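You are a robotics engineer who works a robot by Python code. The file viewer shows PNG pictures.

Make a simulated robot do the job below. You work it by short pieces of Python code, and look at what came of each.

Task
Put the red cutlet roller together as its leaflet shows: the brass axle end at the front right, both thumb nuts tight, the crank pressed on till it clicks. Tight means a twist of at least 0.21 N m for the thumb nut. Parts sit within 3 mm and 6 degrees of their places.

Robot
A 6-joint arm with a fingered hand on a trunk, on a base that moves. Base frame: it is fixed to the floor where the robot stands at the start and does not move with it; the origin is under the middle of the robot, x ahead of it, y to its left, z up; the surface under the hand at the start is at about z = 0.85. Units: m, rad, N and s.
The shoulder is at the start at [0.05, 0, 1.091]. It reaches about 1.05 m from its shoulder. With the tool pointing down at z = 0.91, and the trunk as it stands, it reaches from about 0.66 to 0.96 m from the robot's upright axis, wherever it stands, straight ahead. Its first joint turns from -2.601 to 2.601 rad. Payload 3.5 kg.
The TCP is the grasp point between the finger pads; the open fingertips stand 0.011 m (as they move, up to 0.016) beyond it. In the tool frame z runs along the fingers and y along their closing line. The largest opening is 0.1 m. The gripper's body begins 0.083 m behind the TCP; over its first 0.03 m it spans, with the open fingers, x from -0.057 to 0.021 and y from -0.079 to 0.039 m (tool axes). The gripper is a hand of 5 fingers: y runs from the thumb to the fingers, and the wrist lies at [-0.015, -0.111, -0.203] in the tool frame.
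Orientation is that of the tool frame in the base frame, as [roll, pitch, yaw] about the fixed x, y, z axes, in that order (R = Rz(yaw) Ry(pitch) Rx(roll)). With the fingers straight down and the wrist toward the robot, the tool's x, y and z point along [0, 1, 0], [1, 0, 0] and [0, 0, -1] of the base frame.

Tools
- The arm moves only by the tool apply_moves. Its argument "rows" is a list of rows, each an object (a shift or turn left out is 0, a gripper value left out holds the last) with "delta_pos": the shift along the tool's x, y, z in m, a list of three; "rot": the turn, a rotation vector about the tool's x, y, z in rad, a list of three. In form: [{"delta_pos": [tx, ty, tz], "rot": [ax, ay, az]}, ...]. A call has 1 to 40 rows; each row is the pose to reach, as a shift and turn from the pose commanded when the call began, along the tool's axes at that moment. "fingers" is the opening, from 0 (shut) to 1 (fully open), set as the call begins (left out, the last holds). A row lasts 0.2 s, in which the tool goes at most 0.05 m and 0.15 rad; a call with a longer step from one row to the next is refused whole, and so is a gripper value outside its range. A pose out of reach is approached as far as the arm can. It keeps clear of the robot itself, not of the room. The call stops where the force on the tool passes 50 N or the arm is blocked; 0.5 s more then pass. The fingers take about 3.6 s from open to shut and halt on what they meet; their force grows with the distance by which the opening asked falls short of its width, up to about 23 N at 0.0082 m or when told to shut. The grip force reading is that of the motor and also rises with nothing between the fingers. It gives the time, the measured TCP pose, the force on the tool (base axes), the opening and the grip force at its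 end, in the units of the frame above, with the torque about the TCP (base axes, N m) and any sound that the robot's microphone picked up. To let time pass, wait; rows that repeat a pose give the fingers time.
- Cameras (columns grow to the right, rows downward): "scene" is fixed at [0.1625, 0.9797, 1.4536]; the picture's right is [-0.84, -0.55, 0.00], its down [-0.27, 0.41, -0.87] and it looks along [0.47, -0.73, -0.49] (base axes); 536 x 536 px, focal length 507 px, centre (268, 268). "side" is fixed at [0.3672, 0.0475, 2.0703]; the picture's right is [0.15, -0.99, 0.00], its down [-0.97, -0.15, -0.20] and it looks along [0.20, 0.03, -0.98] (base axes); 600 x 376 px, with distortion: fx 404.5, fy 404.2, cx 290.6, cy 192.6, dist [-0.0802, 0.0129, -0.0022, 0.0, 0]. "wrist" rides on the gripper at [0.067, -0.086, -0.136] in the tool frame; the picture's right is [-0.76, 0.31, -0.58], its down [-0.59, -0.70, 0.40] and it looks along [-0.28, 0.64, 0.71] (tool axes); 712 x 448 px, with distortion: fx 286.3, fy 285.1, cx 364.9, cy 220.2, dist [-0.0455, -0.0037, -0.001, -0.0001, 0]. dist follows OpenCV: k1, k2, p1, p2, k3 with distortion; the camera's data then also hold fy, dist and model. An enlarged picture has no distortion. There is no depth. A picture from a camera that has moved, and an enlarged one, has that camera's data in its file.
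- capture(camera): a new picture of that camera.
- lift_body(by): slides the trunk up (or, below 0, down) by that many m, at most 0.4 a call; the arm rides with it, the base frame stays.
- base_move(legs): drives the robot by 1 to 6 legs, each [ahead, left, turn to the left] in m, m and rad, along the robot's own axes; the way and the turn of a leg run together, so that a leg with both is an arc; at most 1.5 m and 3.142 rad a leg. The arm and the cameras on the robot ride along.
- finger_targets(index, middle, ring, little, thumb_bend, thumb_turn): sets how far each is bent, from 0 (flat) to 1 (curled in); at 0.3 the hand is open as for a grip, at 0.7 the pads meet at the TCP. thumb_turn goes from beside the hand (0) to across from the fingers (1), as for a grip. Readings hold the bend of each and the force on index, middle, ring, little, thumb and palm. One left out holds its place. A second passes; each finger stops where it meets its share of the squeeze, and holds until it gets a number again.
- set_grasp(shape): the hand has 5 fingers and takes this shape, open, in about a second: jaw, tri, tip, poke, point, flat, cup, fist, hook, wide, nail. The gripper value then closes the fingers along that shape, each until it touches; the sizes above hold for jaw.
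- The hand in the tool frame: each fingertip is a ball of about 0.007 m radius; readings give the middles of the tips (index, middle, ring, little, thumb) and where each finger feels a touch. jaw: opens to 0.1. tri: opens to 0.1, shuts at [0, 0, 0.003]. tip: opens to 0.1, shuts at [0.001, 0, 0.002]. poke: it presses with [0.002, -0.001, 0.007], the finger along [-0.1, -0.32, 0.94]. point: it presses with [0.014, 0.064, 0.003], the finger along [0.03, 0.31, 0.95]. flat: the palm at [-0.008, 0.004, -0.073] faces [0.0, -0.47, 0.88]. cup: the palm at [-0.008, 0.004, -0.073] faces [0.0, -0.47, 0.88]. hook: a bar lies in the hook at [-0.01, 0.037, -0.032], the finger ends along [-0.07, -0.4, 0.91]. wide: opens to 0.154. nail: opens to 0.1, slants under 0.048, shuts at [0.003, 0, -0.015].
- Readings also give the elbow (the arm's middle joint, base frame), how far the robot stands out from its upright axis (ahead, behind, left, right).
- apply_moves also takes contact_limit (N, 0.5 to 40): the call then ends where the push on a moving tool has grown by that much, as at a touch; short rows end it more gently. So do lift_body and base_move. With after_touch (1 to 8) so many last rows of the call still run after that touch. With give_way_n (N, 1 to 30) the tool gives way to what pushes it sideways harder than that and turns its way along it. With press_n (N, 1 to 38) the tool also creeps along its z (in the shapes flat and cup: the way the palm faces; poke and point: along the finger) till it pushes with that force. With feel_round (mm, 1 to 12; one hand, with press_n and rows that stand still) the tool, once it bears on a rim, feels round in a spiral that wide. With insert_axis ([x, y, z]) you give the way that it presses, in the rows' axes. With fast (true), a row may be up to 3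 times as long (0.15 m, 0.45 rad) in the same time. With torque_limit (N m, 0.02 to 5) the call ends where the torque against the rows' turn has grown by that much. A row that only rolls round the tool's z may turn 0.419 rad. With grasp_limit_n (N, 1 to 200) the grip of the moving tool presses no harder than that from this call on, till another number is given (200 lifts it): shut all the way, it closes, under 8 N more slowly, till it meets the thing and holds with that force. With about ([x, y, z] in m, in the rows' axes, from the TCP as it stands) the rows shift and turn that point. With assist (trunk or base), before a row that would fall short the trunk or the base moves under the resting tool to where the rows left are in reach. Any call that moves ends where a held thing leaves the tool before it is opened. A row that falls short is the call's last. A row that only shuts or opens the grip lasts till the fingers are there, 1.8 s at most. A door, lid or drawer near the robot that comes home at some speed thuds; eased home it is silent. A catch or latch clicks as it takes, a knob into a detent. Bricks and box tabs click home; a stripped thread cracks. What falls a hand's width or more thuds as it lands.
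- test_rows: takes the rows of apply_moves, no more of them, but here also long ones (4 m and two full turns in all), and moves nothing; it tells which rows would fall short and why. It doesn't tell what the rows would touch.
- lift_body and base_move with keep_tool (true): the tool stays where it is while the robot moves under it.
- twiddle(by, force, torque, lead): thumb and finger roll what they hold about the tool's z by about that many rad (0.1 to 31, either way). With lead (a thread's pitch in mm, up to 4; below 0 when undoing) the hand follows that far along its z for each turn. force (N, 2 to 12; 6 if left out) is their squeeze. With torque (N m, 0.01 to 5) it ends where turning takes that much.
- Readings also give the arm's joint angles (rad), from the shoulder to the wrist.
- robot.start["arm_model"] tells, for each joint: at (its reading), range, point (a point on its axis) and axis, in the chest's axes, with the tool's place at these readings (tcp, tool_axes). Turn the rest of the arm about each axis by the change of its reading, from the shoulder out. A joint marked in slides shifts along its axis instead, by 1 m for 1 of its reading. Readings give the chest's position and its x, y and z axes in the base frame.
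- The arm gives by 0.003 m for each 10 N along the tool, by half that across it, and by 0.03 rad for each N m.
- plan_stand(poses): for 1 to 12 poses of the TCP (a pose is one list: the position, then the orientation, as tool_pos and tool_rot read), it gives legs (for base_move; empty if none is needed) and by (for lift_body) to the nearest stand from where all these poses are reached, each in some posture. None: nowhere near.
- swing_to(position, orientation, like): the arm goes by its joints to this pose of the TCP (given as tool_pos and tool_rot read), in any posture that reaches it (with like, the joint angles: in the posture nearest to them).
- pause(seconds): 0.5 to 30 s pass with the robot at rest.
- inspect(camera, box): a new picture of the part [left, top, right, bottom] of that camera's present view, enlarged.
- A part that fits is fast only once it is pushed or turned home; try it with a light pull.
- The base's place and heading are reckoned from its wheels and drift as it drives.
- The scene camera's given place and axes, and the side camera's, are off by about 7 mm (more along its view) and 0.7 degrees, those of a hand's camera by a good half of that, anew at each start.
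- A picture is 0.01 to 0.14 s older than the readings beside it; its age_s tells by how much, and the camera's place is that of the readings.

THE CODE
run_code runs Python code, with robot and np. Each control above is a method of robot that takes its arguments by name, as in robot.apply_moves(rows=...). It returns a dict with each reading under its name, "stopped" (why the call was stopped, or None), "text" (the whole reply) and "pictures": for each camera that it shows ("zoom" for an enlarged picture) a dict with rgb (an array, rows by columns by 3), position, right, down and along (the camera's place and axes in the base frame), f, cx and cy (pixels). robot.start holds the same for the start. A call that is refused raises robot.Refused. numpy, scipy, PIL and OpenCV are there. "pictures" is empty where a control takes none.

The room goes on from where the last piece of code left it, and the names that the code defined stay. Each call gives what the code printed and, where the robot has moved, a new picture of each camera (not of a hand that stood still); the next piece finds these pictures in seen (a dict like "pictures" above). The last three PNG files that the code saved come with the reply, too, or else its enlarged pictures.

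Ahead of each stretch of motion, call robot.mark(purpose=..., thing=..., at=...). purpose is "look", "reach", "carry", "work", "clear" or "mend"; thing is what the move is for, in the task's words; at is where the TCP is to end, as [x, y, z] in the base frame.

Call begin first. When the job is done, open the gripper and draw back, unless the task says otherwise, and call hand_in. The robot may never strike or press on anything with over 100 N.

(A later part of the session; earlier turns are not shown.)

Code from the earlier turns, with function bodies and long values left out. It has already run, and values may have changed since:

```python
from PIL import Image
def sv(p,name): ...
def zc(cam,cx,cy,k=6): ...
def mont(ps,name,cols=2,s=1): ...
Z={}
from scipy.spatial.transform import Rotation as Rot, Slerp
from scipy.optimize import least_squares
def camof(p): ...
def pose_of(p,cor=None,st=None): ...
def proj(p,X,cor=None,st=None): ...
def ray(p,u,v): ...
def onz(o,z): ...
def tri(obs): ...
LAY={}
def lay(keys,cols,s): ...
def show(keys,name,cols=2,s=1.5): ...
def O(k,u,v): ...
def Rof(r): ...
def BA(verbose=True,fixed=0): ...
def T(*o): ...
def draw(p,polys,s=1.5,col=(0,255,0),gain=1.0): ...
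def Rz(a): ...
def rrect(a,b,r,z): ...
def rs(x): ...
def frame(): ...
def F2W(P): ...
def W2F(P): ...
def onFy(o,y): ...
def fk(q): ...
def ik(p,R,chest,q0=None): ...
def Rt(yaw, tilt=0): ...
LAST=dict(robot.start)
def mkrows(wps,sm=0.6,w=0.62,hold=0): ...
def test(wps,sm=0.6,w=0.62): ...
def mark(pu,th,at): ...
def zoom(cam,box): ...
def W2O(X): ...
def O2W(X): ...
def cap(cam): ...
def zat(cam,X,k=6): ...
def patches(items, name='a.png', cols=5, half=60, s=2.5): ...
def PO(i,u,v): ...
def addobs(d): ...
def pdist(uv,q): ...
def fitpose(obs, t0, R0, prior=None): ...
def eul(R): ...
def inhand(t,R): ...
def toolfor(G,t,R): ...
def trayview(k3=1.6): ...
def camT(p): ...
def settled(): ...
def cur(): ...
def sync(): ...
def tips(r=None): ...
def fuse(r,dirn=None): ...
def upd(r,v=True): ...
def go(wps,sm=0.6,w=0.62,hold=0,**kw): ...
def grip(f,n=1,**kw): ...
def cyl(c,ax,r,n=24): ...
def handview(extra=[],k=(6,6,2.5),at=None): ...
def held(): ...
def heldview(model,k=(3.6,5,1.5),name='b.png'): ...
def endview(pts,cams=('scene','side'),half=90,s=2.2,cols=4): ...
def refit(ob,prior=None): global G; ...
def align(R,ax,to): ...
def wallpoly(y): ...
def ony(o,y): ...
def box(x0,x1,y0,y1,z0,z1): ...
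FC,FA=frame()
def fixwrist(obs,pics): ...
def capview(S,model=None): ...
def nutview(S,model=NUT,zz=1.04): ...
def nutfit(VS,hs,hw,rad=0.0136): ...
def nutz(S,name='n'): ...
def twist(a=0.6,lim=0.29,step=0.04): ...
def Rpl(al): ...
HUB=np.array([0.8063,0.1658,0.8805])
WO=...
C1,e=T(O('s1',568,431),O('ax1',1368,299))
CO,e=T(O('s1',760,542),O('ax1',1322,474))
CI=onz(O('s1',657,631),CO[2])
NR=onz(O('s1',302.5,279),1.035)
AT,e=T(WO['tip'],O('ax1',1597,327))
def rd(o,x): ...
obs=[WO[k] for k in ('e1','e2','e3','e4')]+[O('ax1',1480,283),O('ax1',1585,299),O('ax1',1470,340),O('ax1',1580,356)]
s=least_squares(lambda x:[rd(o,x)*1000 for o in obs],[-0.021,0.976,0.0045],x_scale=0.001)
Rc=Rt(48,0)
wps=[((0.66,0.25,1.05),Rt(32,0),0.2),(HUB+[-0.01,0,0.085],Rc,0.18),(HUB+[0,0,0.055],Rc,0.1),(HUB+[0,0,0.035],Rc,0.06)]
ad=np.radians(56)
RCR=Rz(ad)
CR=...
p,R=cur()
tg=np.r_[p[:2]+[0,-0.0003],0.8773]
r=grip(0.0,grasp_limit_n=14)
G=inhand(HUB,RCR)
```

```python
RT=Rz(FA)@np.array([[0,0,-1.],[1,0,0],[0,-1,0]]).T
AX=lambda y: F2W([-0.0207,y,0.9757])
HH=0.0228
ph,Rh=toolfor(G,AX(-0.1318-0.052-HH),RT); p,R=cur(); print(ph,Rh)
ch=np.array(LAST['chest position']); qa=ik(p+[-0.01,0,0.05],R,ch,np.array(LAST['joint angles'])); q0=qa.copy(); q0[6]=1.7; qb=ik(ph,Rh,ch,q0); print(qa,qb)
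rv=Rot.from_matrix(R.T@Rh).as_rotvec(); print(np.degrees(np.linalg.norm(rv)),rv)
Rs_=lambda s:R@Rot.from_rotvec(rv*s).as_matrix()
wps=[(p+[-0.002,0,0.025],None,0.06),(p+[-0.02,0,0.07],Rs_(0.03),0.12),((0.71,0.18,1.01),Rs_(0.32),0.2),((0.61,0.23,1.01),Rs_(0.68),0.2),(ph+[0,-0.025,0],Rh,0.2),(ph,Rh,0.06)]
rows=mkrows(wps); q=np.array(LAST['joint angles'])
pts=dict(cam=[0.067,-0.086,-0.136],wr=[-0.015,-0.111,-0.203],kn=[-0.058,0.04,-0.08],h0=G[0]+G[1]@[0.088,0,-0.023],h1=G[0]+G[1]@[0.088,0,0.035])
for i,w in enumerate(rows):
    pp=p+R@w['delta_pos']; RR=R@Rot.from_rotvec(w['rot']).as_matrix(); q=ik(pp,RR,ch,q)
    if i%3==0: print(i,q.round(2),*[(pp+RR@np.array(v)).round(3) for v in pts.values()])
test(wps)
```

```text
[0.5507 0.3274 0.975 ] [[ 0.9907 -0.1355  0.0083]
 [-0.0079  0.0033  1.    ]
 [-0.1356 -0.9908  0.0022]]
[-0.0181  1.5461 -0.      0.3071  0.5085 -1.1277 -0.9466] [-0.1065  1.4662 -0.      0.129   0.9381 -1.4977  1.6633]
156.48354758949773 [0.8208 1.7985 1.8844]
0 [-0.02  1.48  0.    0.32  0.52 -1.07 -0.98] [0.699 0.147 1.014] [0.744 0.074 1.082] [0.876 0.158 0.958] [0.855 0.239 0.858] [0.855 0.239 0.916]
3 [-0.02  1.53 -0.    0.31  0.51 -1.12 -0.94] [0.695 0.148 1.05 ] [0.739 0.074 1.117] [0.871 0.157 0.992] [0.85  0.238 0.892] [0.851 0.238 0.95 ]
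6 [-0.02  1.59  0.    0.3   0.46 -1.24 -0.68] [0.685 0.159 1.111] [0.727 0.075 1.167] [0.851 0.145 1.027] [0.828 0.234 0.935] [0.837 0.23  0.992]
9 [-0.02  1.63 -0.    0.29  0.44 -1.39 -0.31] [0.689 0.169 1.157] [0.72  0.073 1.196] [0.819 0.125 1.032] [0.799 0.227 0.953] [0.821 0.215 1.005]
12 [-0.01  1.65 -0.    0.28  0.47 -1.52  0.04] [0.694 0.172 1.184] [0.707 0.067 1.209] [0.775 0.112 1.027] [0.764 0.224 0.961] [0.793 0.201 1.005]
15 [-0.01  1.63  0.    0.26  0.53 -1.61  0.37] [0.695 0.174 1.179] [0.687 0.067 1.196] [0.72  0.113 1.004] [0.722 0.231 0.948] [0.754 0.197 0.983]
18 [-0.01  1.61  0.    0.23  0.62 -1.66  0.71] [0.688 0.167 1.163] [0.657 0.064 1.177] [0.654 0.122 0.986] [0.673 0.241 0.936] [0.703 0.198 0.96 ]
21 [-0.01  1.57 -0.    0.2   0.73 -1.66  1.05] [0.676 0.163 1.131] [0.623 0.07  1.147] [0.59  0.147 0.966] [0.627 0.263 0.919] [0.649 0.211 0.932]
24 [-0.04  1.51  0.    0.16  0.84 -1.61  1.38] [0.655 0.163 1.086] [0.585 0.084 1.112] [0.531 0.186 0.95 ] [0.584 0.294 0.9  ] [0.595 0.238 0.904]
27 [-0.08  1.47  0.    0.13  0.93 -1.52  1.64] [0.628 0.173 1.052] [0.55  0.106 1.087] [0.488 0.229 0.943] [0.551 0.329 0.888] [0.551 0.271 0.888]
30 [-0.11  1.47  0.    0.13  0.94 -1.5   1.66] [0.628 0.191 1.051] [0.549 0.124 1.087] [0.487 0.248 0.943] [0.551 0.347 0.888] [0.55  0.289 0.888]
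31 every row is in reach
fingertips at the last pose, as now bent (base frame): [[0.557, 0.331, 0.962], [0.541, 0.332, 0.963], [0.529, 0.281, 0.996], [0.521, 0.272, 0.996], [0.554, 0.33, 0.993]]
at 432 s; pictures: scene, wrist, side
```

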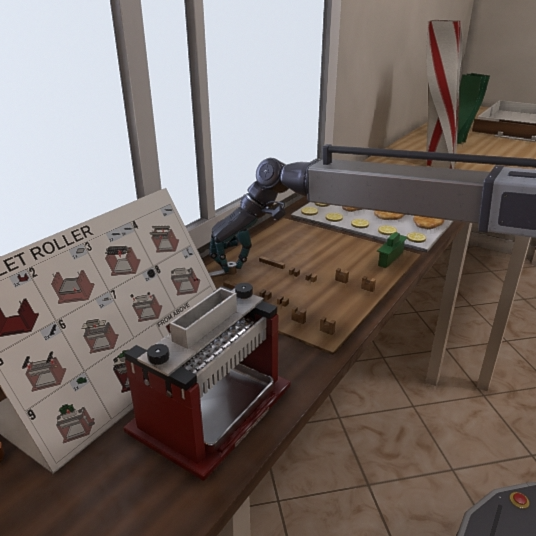

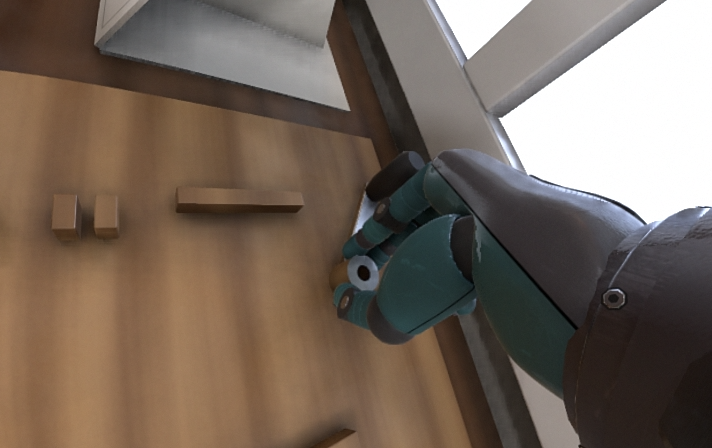

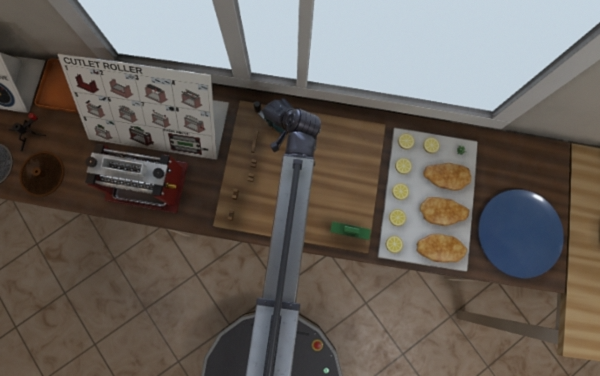

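```python
wps=[(p+[-0.002,0,0.025],None,0.06),(p+[-0.02,0,0.07],Rs_(0.03),0.12),((0.71,0.18,1.015),Rs_(0.32),0.2),((0.61,0.235,1.025),Rs_(0.68),0.2),(ph+[0,-0.012,0.022],Rh,0.2),(ph,Rh,0.06)]
mark('carry','crank',toolfor(G,AX(-0.109-HH),RT)[0])
r=go(wps); print(r['fingertips'],r['joint angles'])
def crankview(k=(5,8,1.7),s=1.5):
    t,R=held(); Z['h1']=zat('scene',t+R@[0.035,0,-0.01],k[0]);Z['h2']=zat('side',t+R@[0.01,0,-0.035],k[1]);Z['h3']=zat('wrist',t+R@[0.025,0,-0.02],k[2])
    lay(['h1','h2','h3'],2,s); mont([draw(Z[k],[m@R.T+t for m in CR],s,gain=1.4) for k in ['h1','h2','h3']],'b.png')
crankview(s=1.3)
```

```text
t 439.0 stop None pos [0.5503, 0.3276, 0.9748] F [0.3, 0.5, -0.1] T [-0.03, -0.02, 0.01] open 0.0141 gf 14.7 [3.7, 9.1, 0.0, 0.1, 11.7, 0.0]
   + touch : [[0.006, 0.0061, 0.0027], [-0.0078, 0.009, 0.0031], None, None, [-0.0019, -0.0128, 0.004]]
   est [0.5506 0.3274 0.975 ] meas-est mm [-0.3  0.2 -0.2] rot [ 0.0027 -0.0059  0.001 ]
[[0.0085, 0.0095, 0.0031], [-0.0086, 0.0134, 0.0026], [-0.0229, -0.0192, -0.0556], [-0.0317, -0.0161, -0.0627], [-0.0008, -0.0177, 0.0033]] [-0.106, 1.466, 0.0, 0.131, 0.942, -1.503, 1.66]
at 439 s; pictures: scene, wrist, side, b.png
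```

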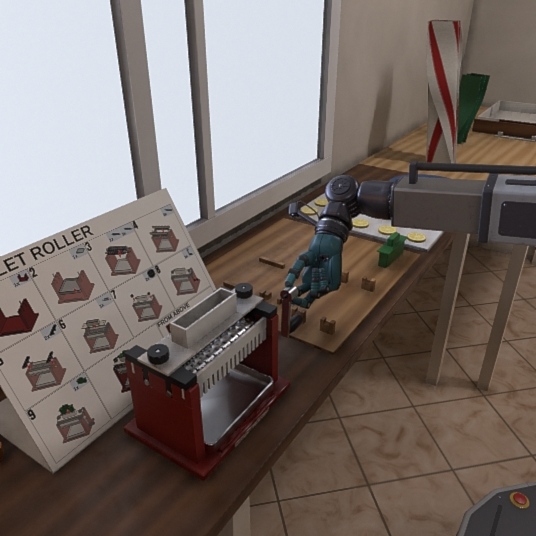

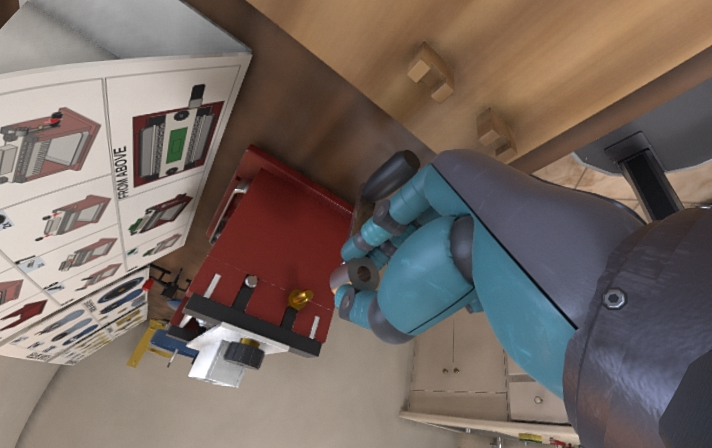

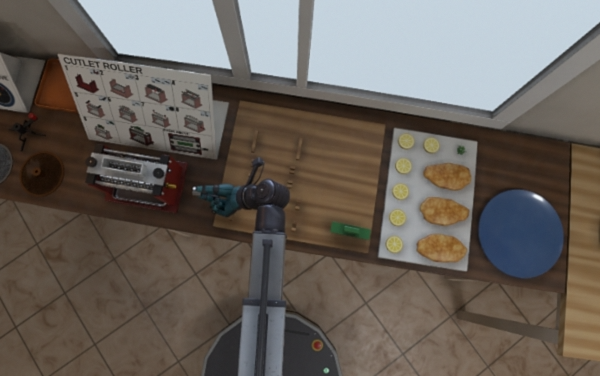

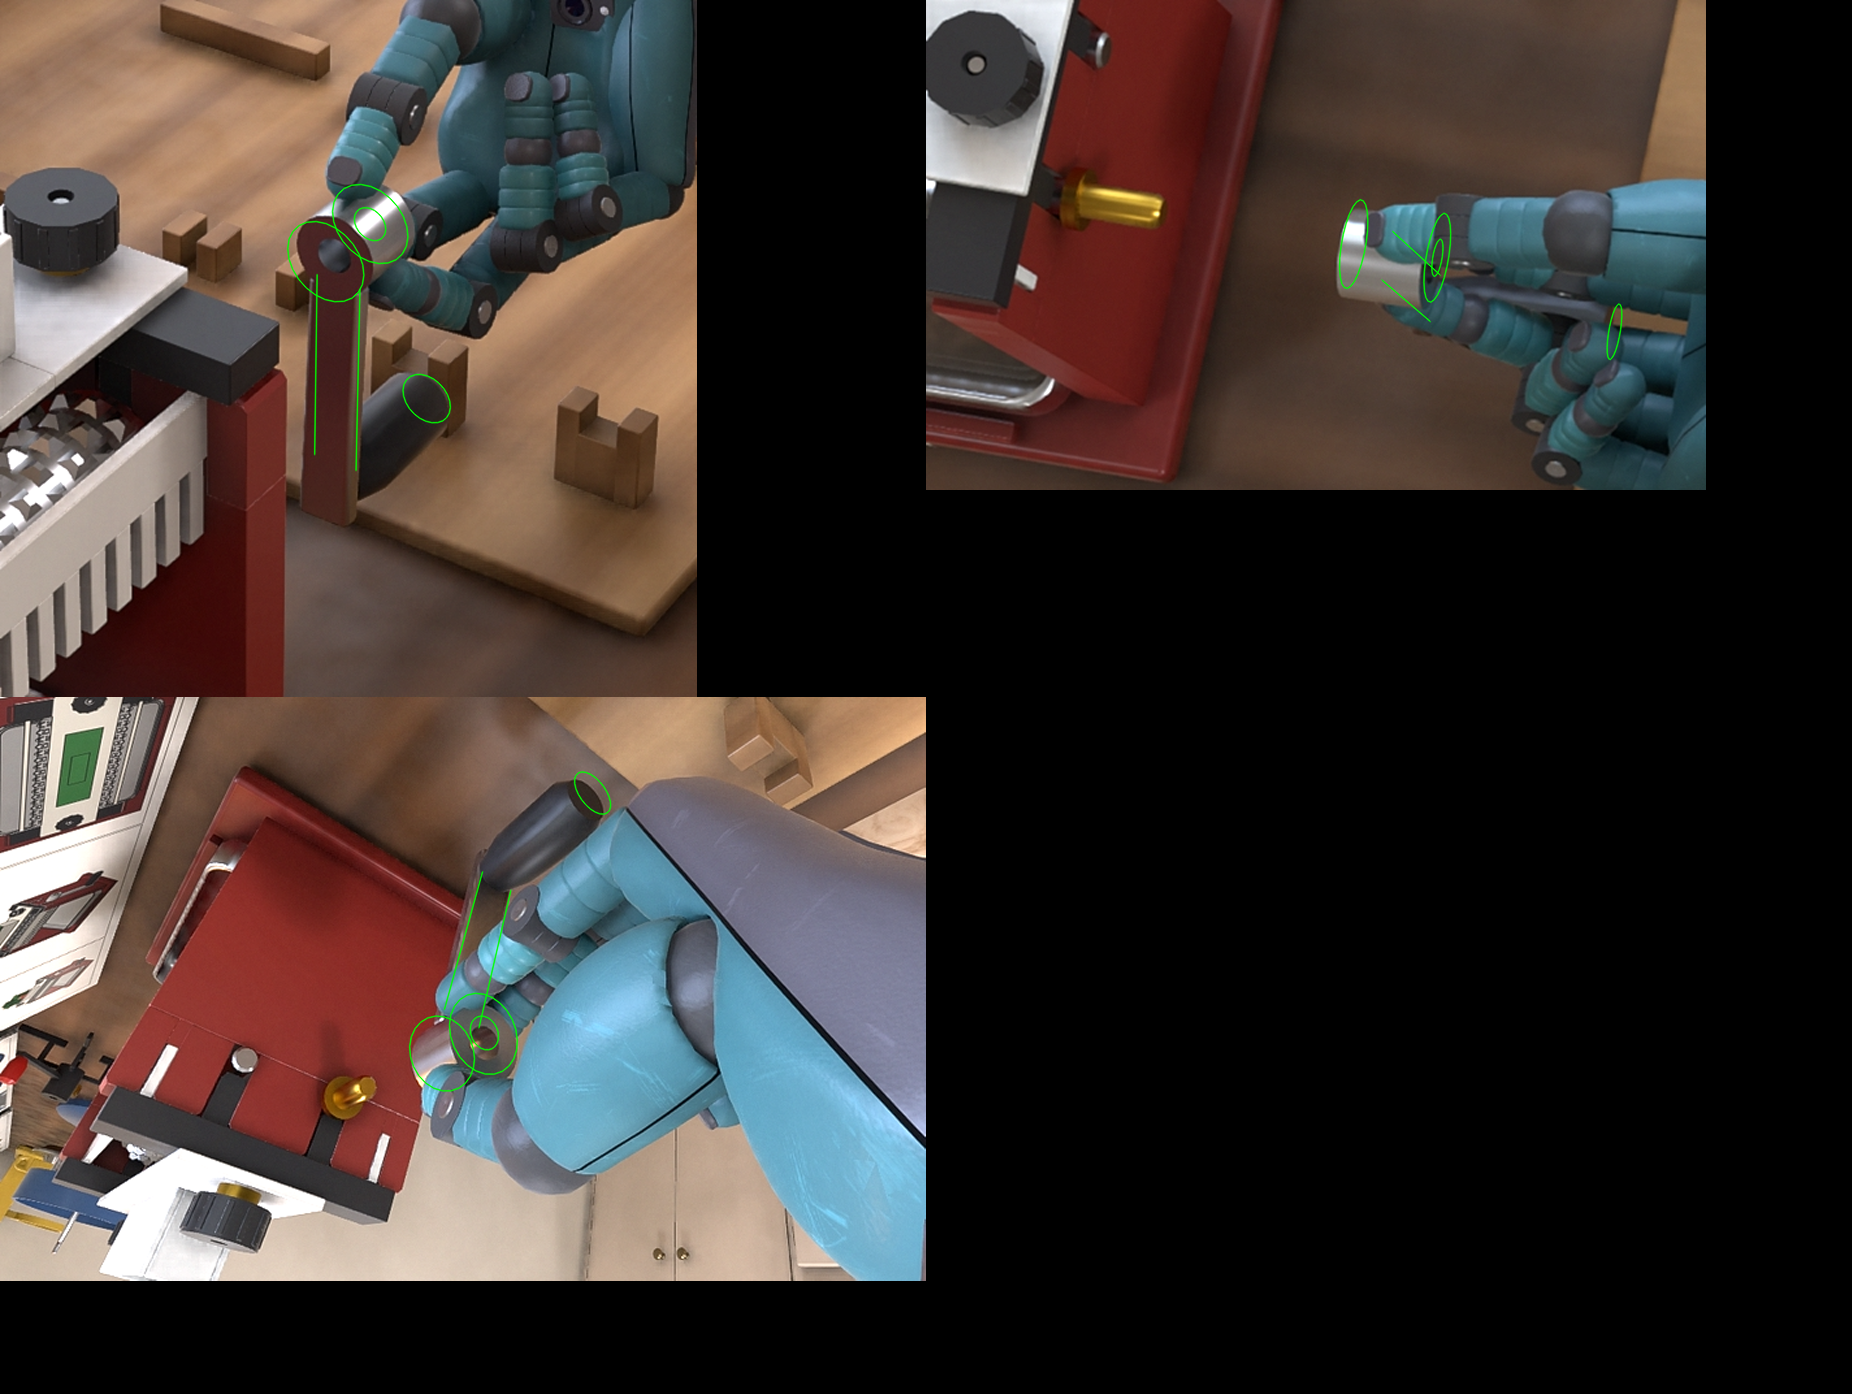

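```python
t,R=held()
Z['k1']=zat('scene',t+R@[0.037,0,-0.01],7.5); Z['k2']=zat('side',t+R@[0.0,0,-0.045],9)
lay(['k1','k2'],2,1.7); mont([draw(Z[k],[],1.7,gain=1.7) for k in ('k1','k2')],'a.png',2)
im=Image.open('a.png'); im.crop((0,0,1990,im.size[1])).save('a.png'); LAYa=dict(LAY)
Z['k3']=zc('wrist',310,305,3.8); Z['k4']=zc('wrist',380,215,2.8)
lay(['k3','k4'],1,1.8); mont([draw(Z[k],[],1.8,gain=1.6) for k in ('k3','k4')],'b.png',1); LAY.update({k:LAYa[k] for k in ('k1','k2')})
```

```text
at 439 s; pictures: a.png, b.png
```

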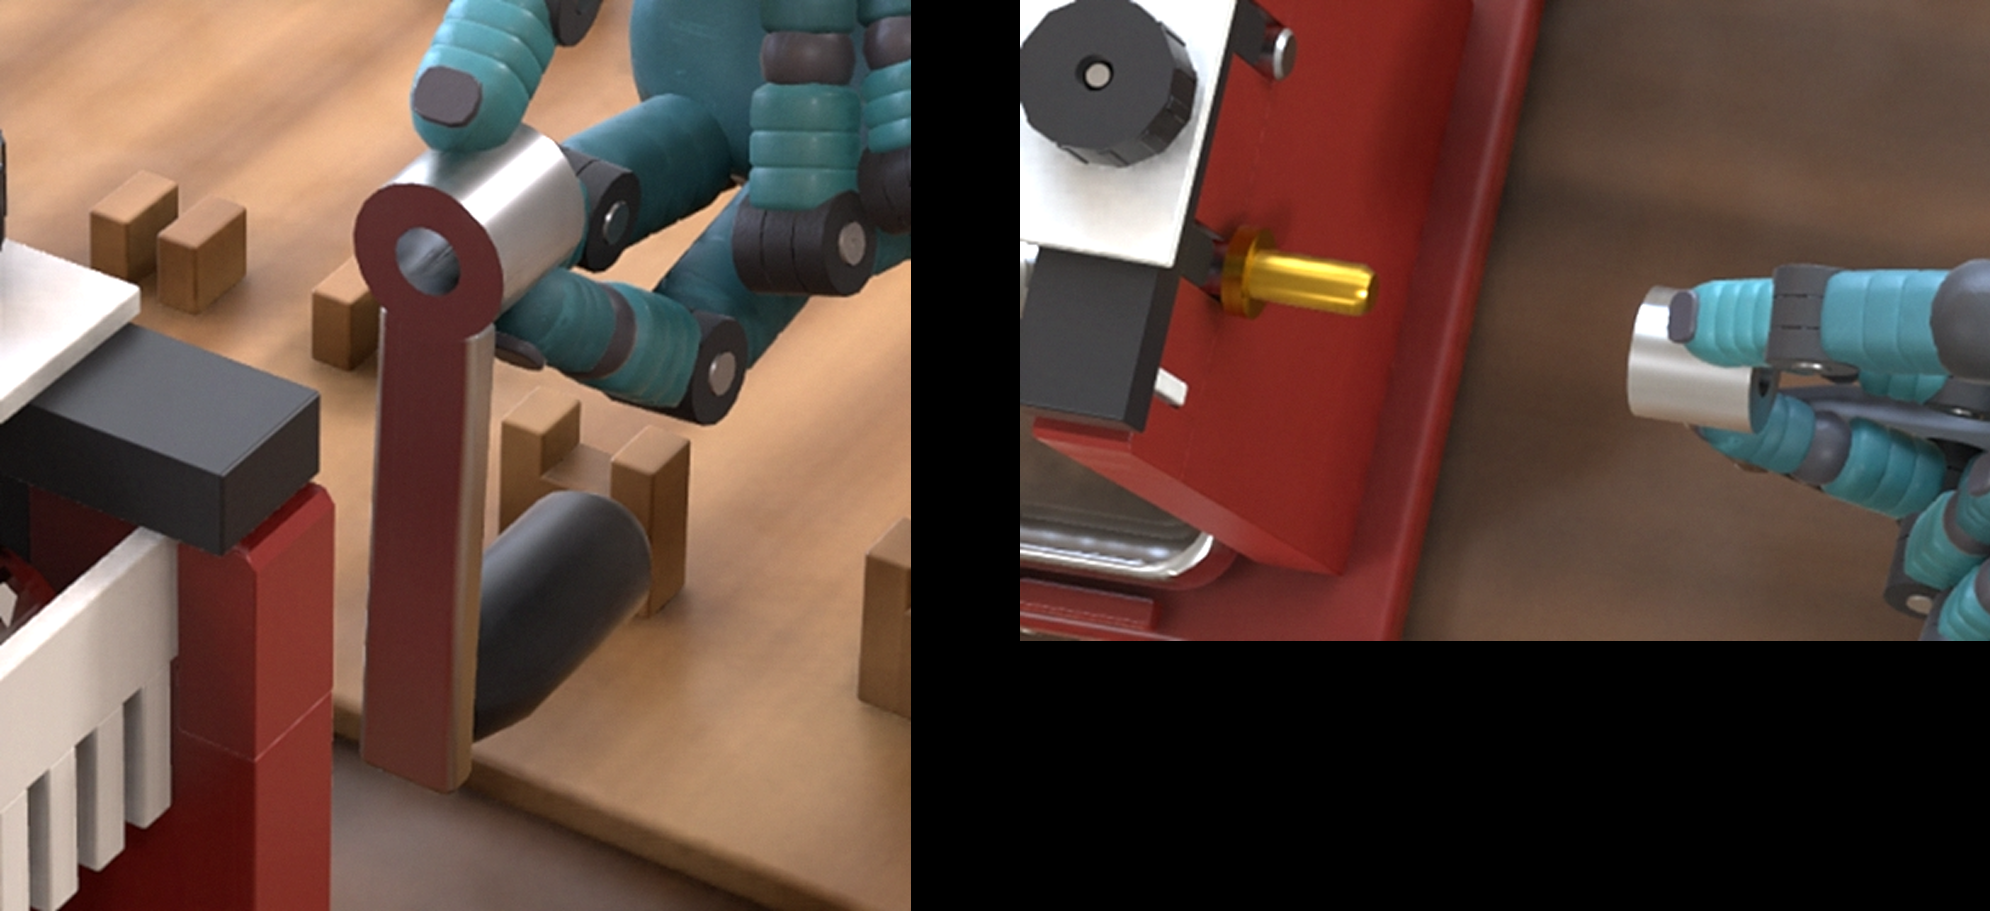

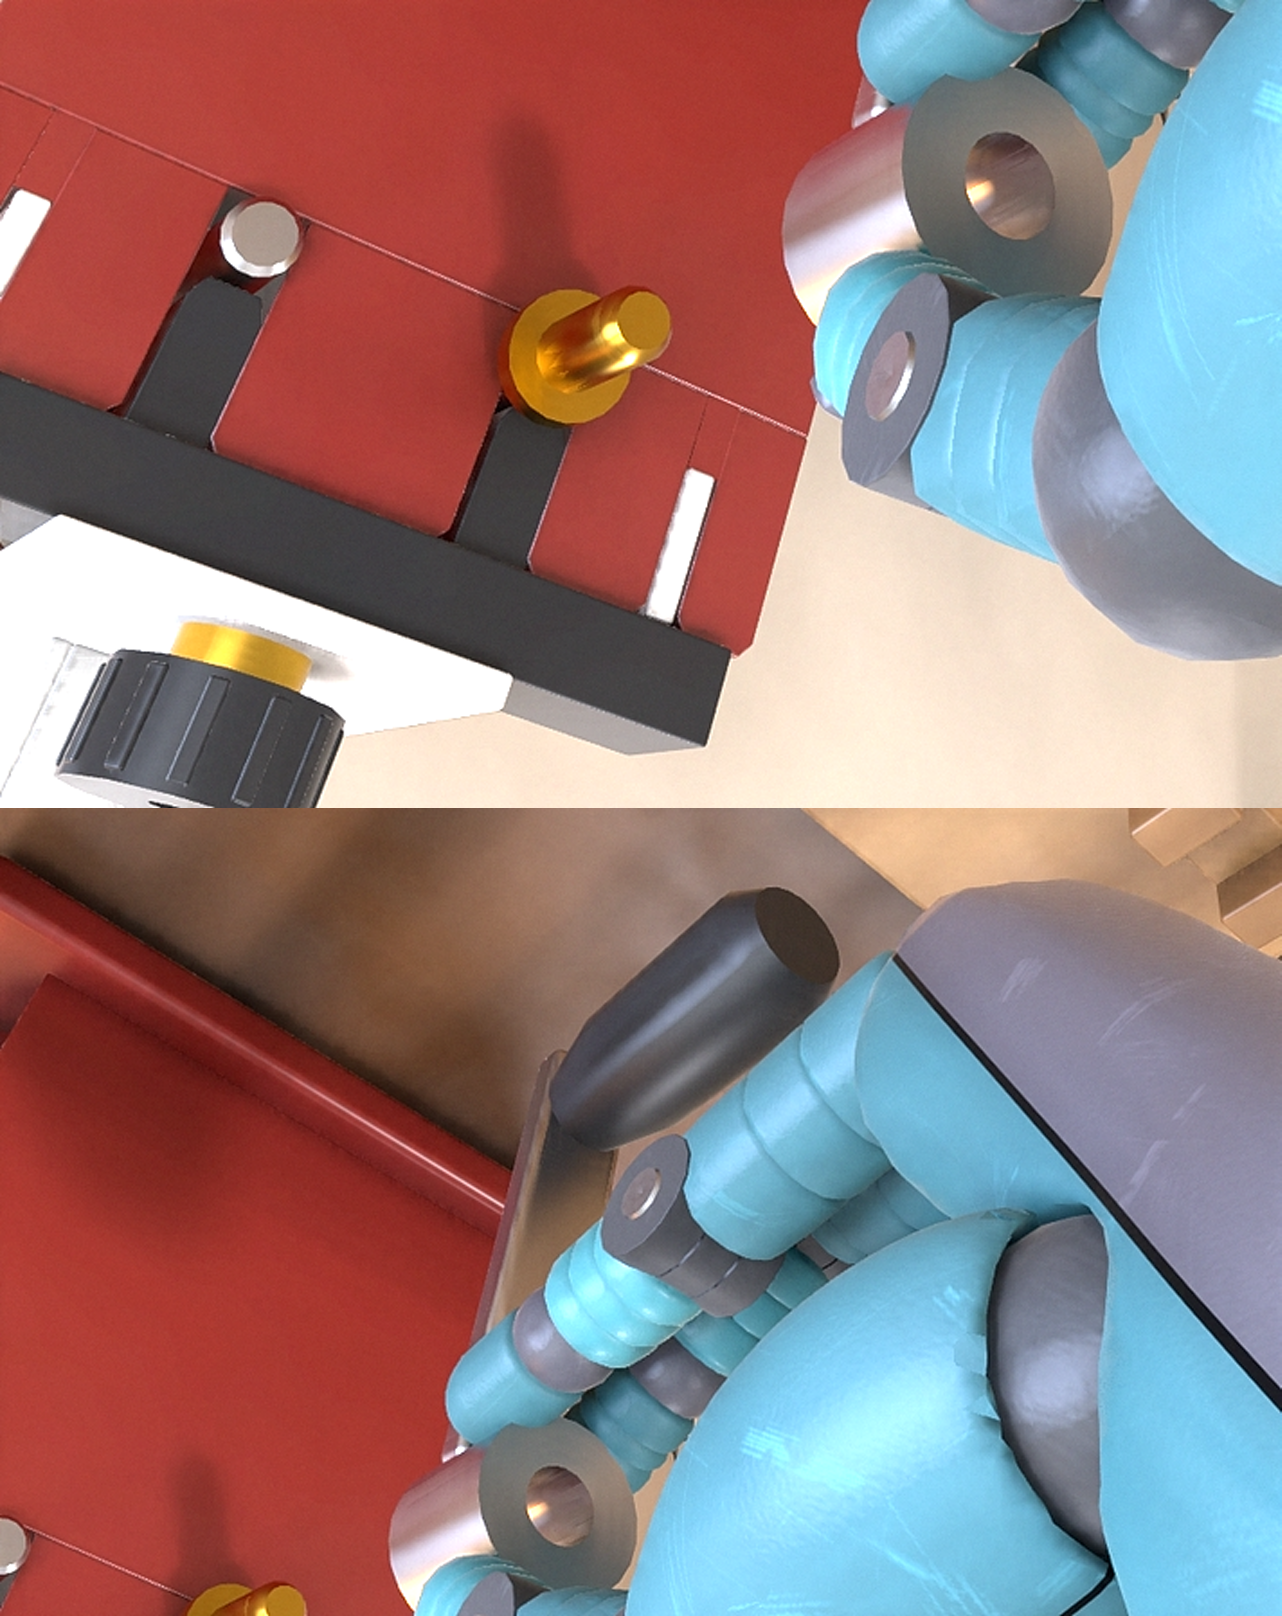

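```python
fixwrist([(CO,O('k3',706,746)),(CI,O('k3',630,754)),(C1,O('k3',504,710))],[Z['k3'],Z['k4']])
A1,e=T(O('k3',642,319),O('k2',1374,290)); print('tip',W2F(A1),e)
A2,e=T(O('k3',571,357),O('k2',1258,273)); print('collar',W2F(A2),e)
A3,e=T(O('k3',261,235),O('k2',1286,55)); print('rear',W2F(A3),e)
for HH in (0.0228,0.0222):
  rb=0.0116; cb=cyl([0,0,-HH],[0,0,1],rb,96); ct=cyl([0,0,0],[0,0,1],rb,96)
  ob=[((0,0,-HH),O('k1',428,262))]*3+[((0,0,0),O('k3',1010,186))]*2+[((0.0777,0,0.0345),O('k4',797,938)),(np.array([[0,0,-HH],[0.1,0,-HH]]),O('k1',408,777))]
  ob+=[(cb,O('k2',*u)) for u in [(1628,380),(1635,413),(1638,315),(1654,288)]]+[(cb,O('k3',*u)) for u in [(783,235),(795,183),(797,295)]]+[(cb,O('k1',*u)) for u in [(355,235),(408,183),(502,290),(465,208)]]
  ob+=[(ct,O('k1',*u)) for u in [(585,205),(560,148)]]+[(ct,O('k2',*u)) for u in [(1749,400),(1758,432),(1779,385)]]+[(ct,O('k3',*u)) for u in [(903,160),(1112,205)]]
  t,R=refit(ob); print('bottom',W2F(t+R@[0,0,-HH]),'rot err deg',np.degrees(Rot.from_matrix(R@RT.T).as_rotvec()))
```

```text
wrist fix [-0.0009 -0.0005  0.0003  0.0002  0.0003  0.0013] [ 0.1  0.1  0.2  0.  -0.1 -0.1]
tip [-0.0203 -0.1319  0.9759] [0.5 0.4]
collar [-0.0207 -0.1104  0.9761] [0.5 0.4]
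rear [ 0.0203 -0.1062  0.9759] [0.2 0.1]
res mm [-0.  -0.1 -0.  -0.1 -0.  -0.1  0.1 -0.2  0.1 -0.2  0.1 -0.1  0.1  0.5  0.2  0.4 -0.   0.  -0.1  0.2 -0.   0.1  0.  -0.1  0.1  0.1 -0.4 -0.   0.  -0.1  0. ]
part in frame [-0.0231 -0.2063  0.9783] [168.0923  88.3056  79.6634]
bottom [-0.0237 -0.1835  0.9789] rot err deg [ 1.6597 -0.3414  1.571 ]
res mm [ 0.1 -0.2  0.1 -0.2  0.1 -0.2  0.  -0.1  0.  -0.1  0.2 -0.1  0.1  0.2  0.2  0.1  0.1 -0.1 -0.1 -0.1  0.1  0.1  0.  -0.1  0.3  0.3 -0.  -0.  -0.2 -0.  -0.1]
part in frame [-0.0232 -0.206   0.9782] [156.02    88.5336  67.2067]
bottom [-0.0236 -0.1838  0.9788] rot err deg [ 1.3408 -0.5938  1.1867]
at 439 s; pictures: none, as the robot has not moved
```

```python
HH=0.0222; CR[2]=cyl([0,0,-HH],[0,0,1],0.0116); CR[0]=cyl([0,0,0],[0,0,1],0.0116)
AX=lambda y: F2W([-0.0204,y,0.9760])
ph,Rh=toolfor(G,AX(-0.1360-HH),RT)
r=go([(ph+[0,-0.015,0],Rh,0.06),(ph,Rh,0.03)],sm=0.5); print(r['fingertips'])
def hubview(s=1.5):
    t,R=held(); Z['k2']=zat('side',AX(-0.135),9); Z['k3']=zat('wrist',AX(-0.125)+[0,0,0.008],3.2); Z['k1']=zat('scene',AX(-0.135)+[0,0,0.005],7.5); Z['k4']=zc('wrist',380,215,2.8)
    ks=['k2','k3','k1','k4']; lay(ks,2,1.35); mont([draw(Z[k],[m@R.T+t for m in CR[:4]] if k in('k2','k1') else [],1.35,gain=1.6) for k in ks],'a.png',2)
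hubview()
```

```text
t 441.1 stop None pos [0.5538, 0.3745, 0.9739] F [0.1, 0.7, -1.1] T [0.01, -0.03, 0.02] open 0.0145 gf 13.8 [3.6, 9.2, 0.0, 0.0, 12.0, 0.0]
   + touch : [[0.0055, 0.0061, 0.0019], [-0.0078, 0.0082, 0.0025], None, None, [-0.002, -0.0132, 0.0032]]
   est [0.5538 0.375  0.9728] meas-est mm [-0.  -0.5  1.1] rot [ 0.0044 -0.0031  0.0019]
[[0.0079, 0.0103, 0.0032], [-0.01, 0.013, 0.0029], [-0.0229, -0.0192, -0.0556], [-0.0317, -0.0161, -0.0627], [0.0007, -0.0184, 0.0032]]
at 441 s; pictures: scene, wrist, side, a.png
```

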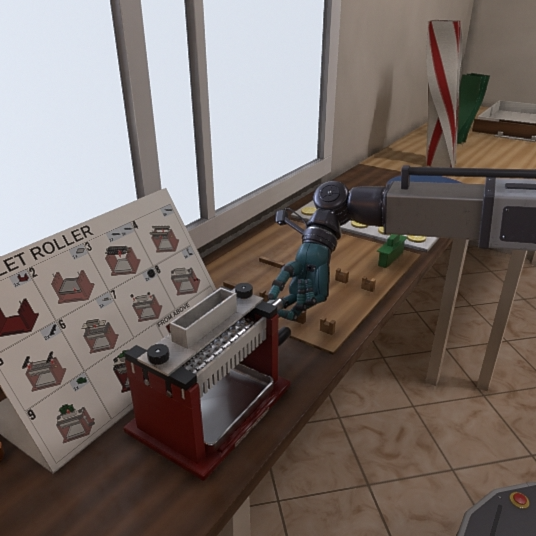

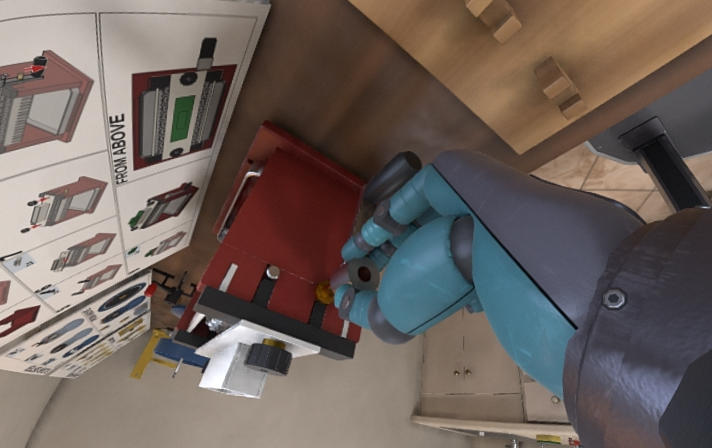

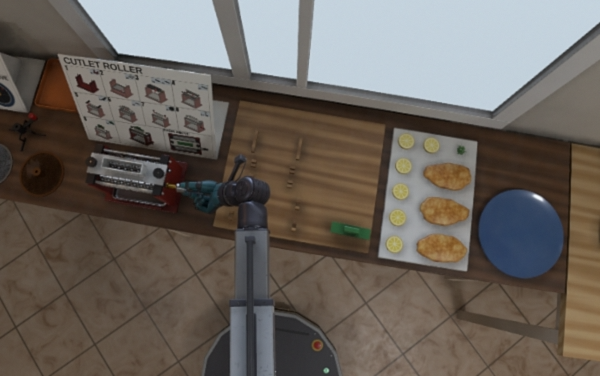

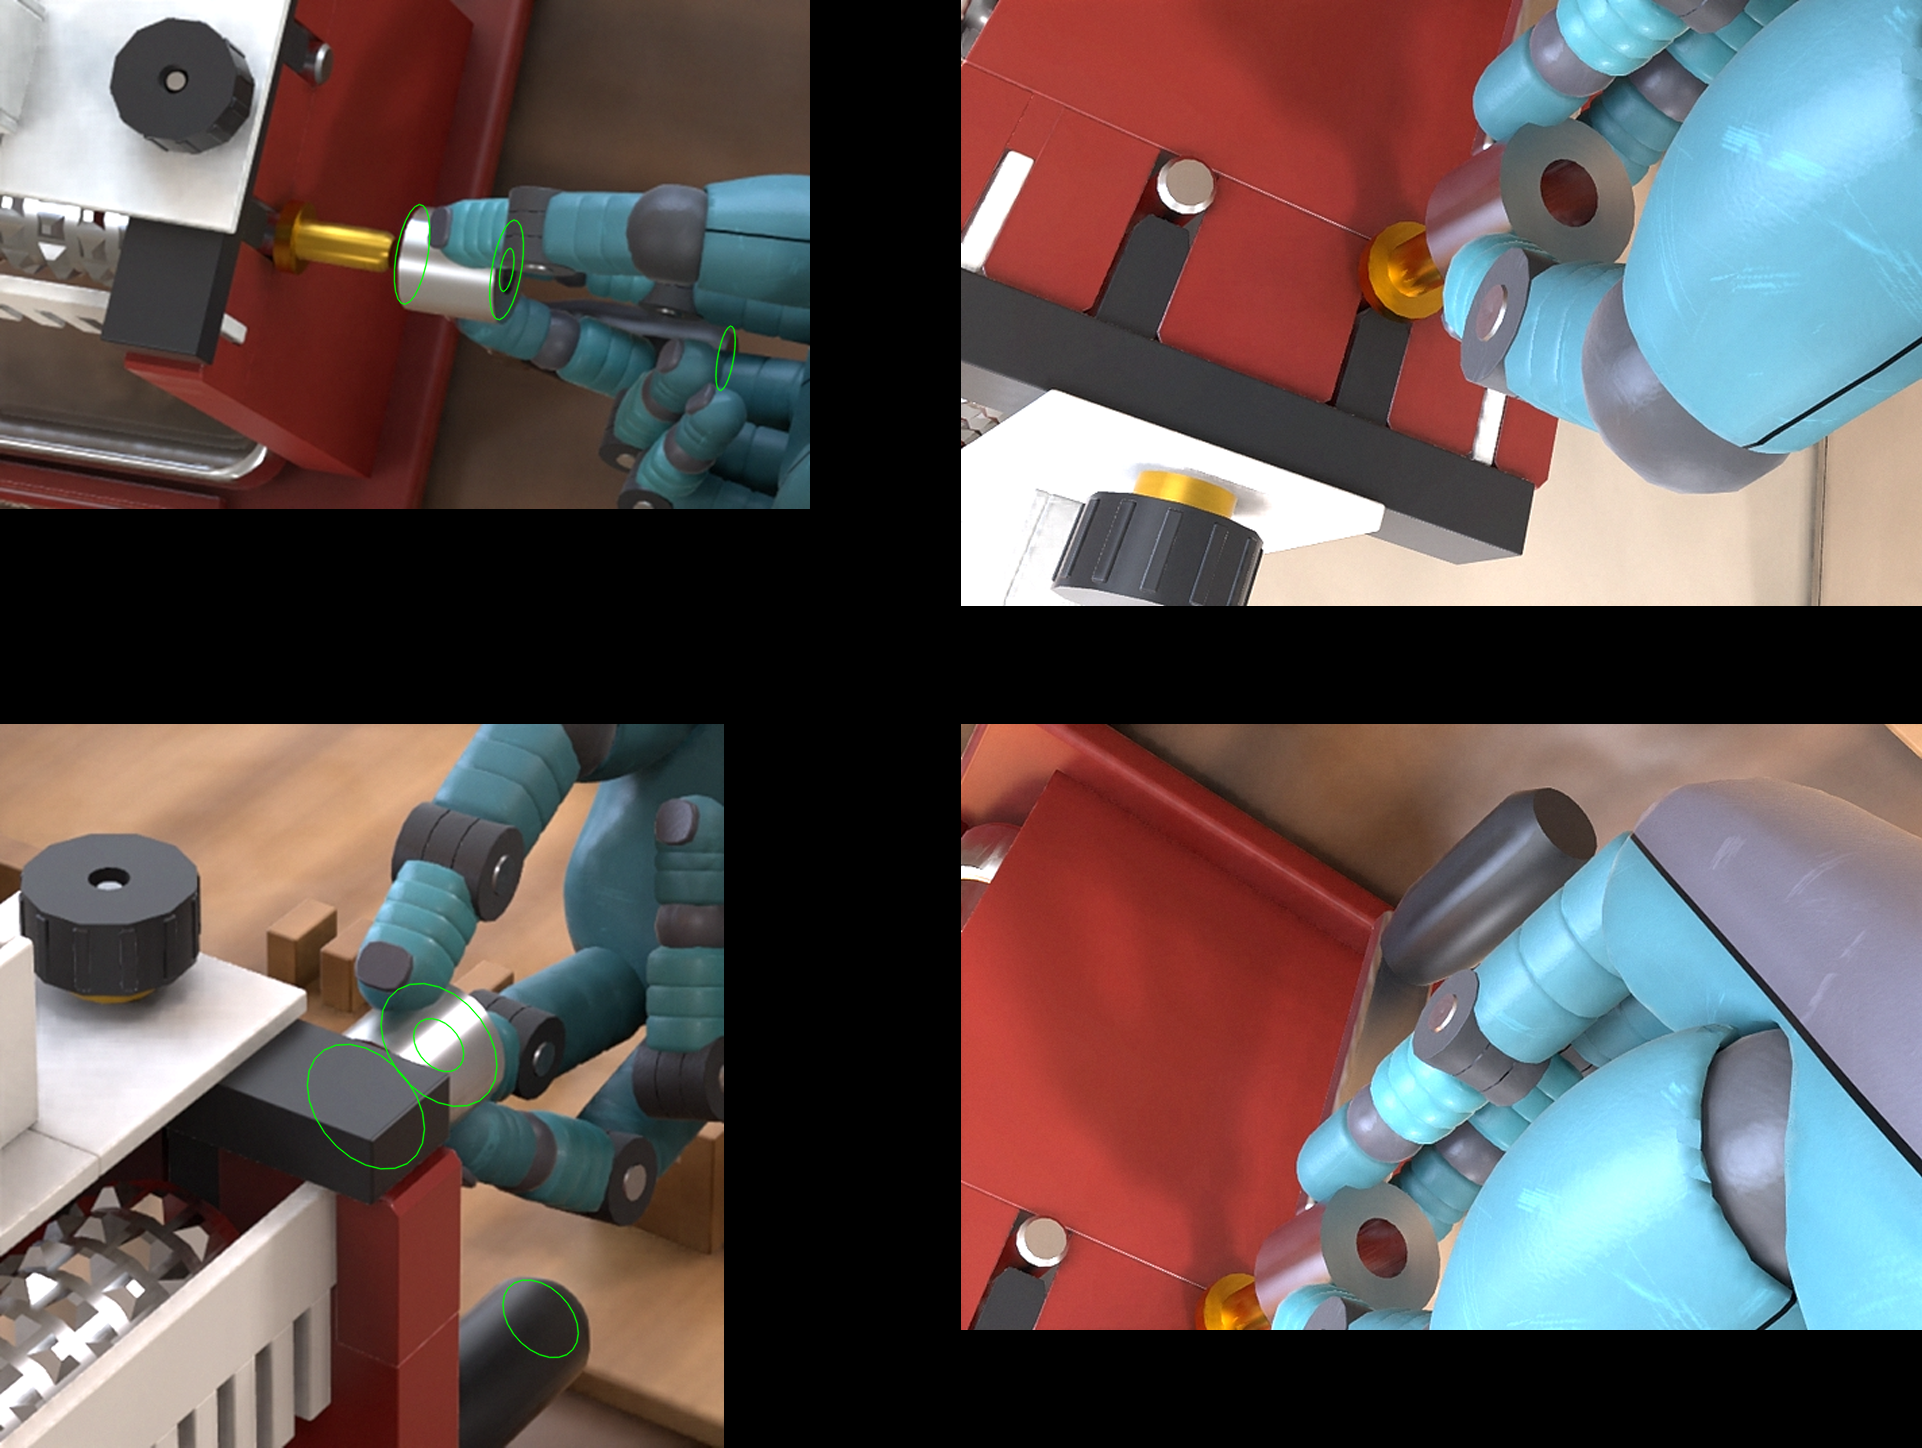

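```python
fixwrist([(CO,O('k3',1522,554)),(CI,O('k3',1457,564)),(C1,O('k3',1378,530)),(A2,O('k3',1410,271)),(A3,O('k3',1187,183))],[Z['k3'],Z['k4']])
cb=cyl([0,0,-HH],[0,0,1],rb,96); ct=cyl([0,0,0],[0,0,1],rb,96)
ob=[((0,0,0),O('k3',1569.5,193))]*2+[((0.0777,0,0.0345),O('k4',1565,825))]
ob+=[(cb,O('k2',*u)) for u in [(395,280),(402,307),(403,232),(417,207)]]+[(cb,O('k3',*u)) for u in [(1426,222),(1436,187)]]+[(cb,O('k1',*u)) for u in [(360,1040),(385,1051)]]
ob+=[(ct,O('k1',*u)) for u in [(498,1058),(482,1014),(460,992)]]+[(ct,O('k2',*u)) for u in [(491,298),(498,322)]]+[(ct,O('k3',*u)) for u in [(1501,178),(1634,207)]]
t,R=refit(ob,prior=np.array([1,1,1,10,10,10])); print('bottom',W2F(t+R@[0,0,-HH]),'rot err deg',np.degrees(Rot.from_matrix(R@RT.T).as_rotvec()))
```

```text
wrist fix [-0.0009 -0.0006  0.0002 -0.0001  0.0001  0.0011] [-0.1  0.2  0.2 -0.1  0.  -0.   0.  -0.1 -0.1  0. ]
res mm [-0.3  0.1 -0.3  0.1 -0.2  0.2 -0.2 -0.2 -0.2 -0.5  0.2  0.1  0.4  0.2 -0.8 -0.3 -0.  -0.   0.1  0.1 -0.5]
part in frame [-0.0212 -0.1589  0.9765] [ -75.1192   89.3032 -165.448 ]
bottom [-0.0211 -0.1367  0.9765] rot err deg [-0.1711  0.6754 -0.3288]
at 441 s; pictures: none, as the robot has not moved
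```

```python
p,R=cur(); tb=t+held()[1]@[0,0,-HH]; d=(AX(-0.1367)-tb)*0.9; uy=Rz(FA)@np.array([0,1.,0])
r=go([(p+d+uy*0.003,None,0.015),(p+d+uy*0.0263,None,0.015)],sm=0.4,contact_limit=5); print(r['fingertips'])
print(W2F(held()[0]+held()[1]@[0,0,-HH])); hubview()
```

```text
t 443.5 stop None pos [0.553, 0.4023, 0.9721] F [0.9, -0.6, 0.1] T [0.01, -0.02, 0.0] open 0.0146 gf 14.0 [3.3, 9.1, 0.0, 0.1, 13.0, 0.0]
   + touch : [[0.0054, 0.0057, 0.0026], [-0.0083, 0.0079, 0.0036], None, None, [-0.0026, -0.0135, 0.0025]]
   est [0.5544 0.4015 0.9724] meas-est mm [-1.4  0.8 -0.3] rot [ 0.0037 -0.0027  0.0026]
[[0.0079, 0.0103, 0.0032], [-0.01, 0.013, 0.0029], [-0.0229, -0.0192, -0.0556], [-0.0317, -0.0161, -0.0627], [0.0007, -0.0184, 0.0032]]
[-0.0207 -0.1103  0.976 ]
at 444 s; pictures: scene, wrist, side, a.png
```

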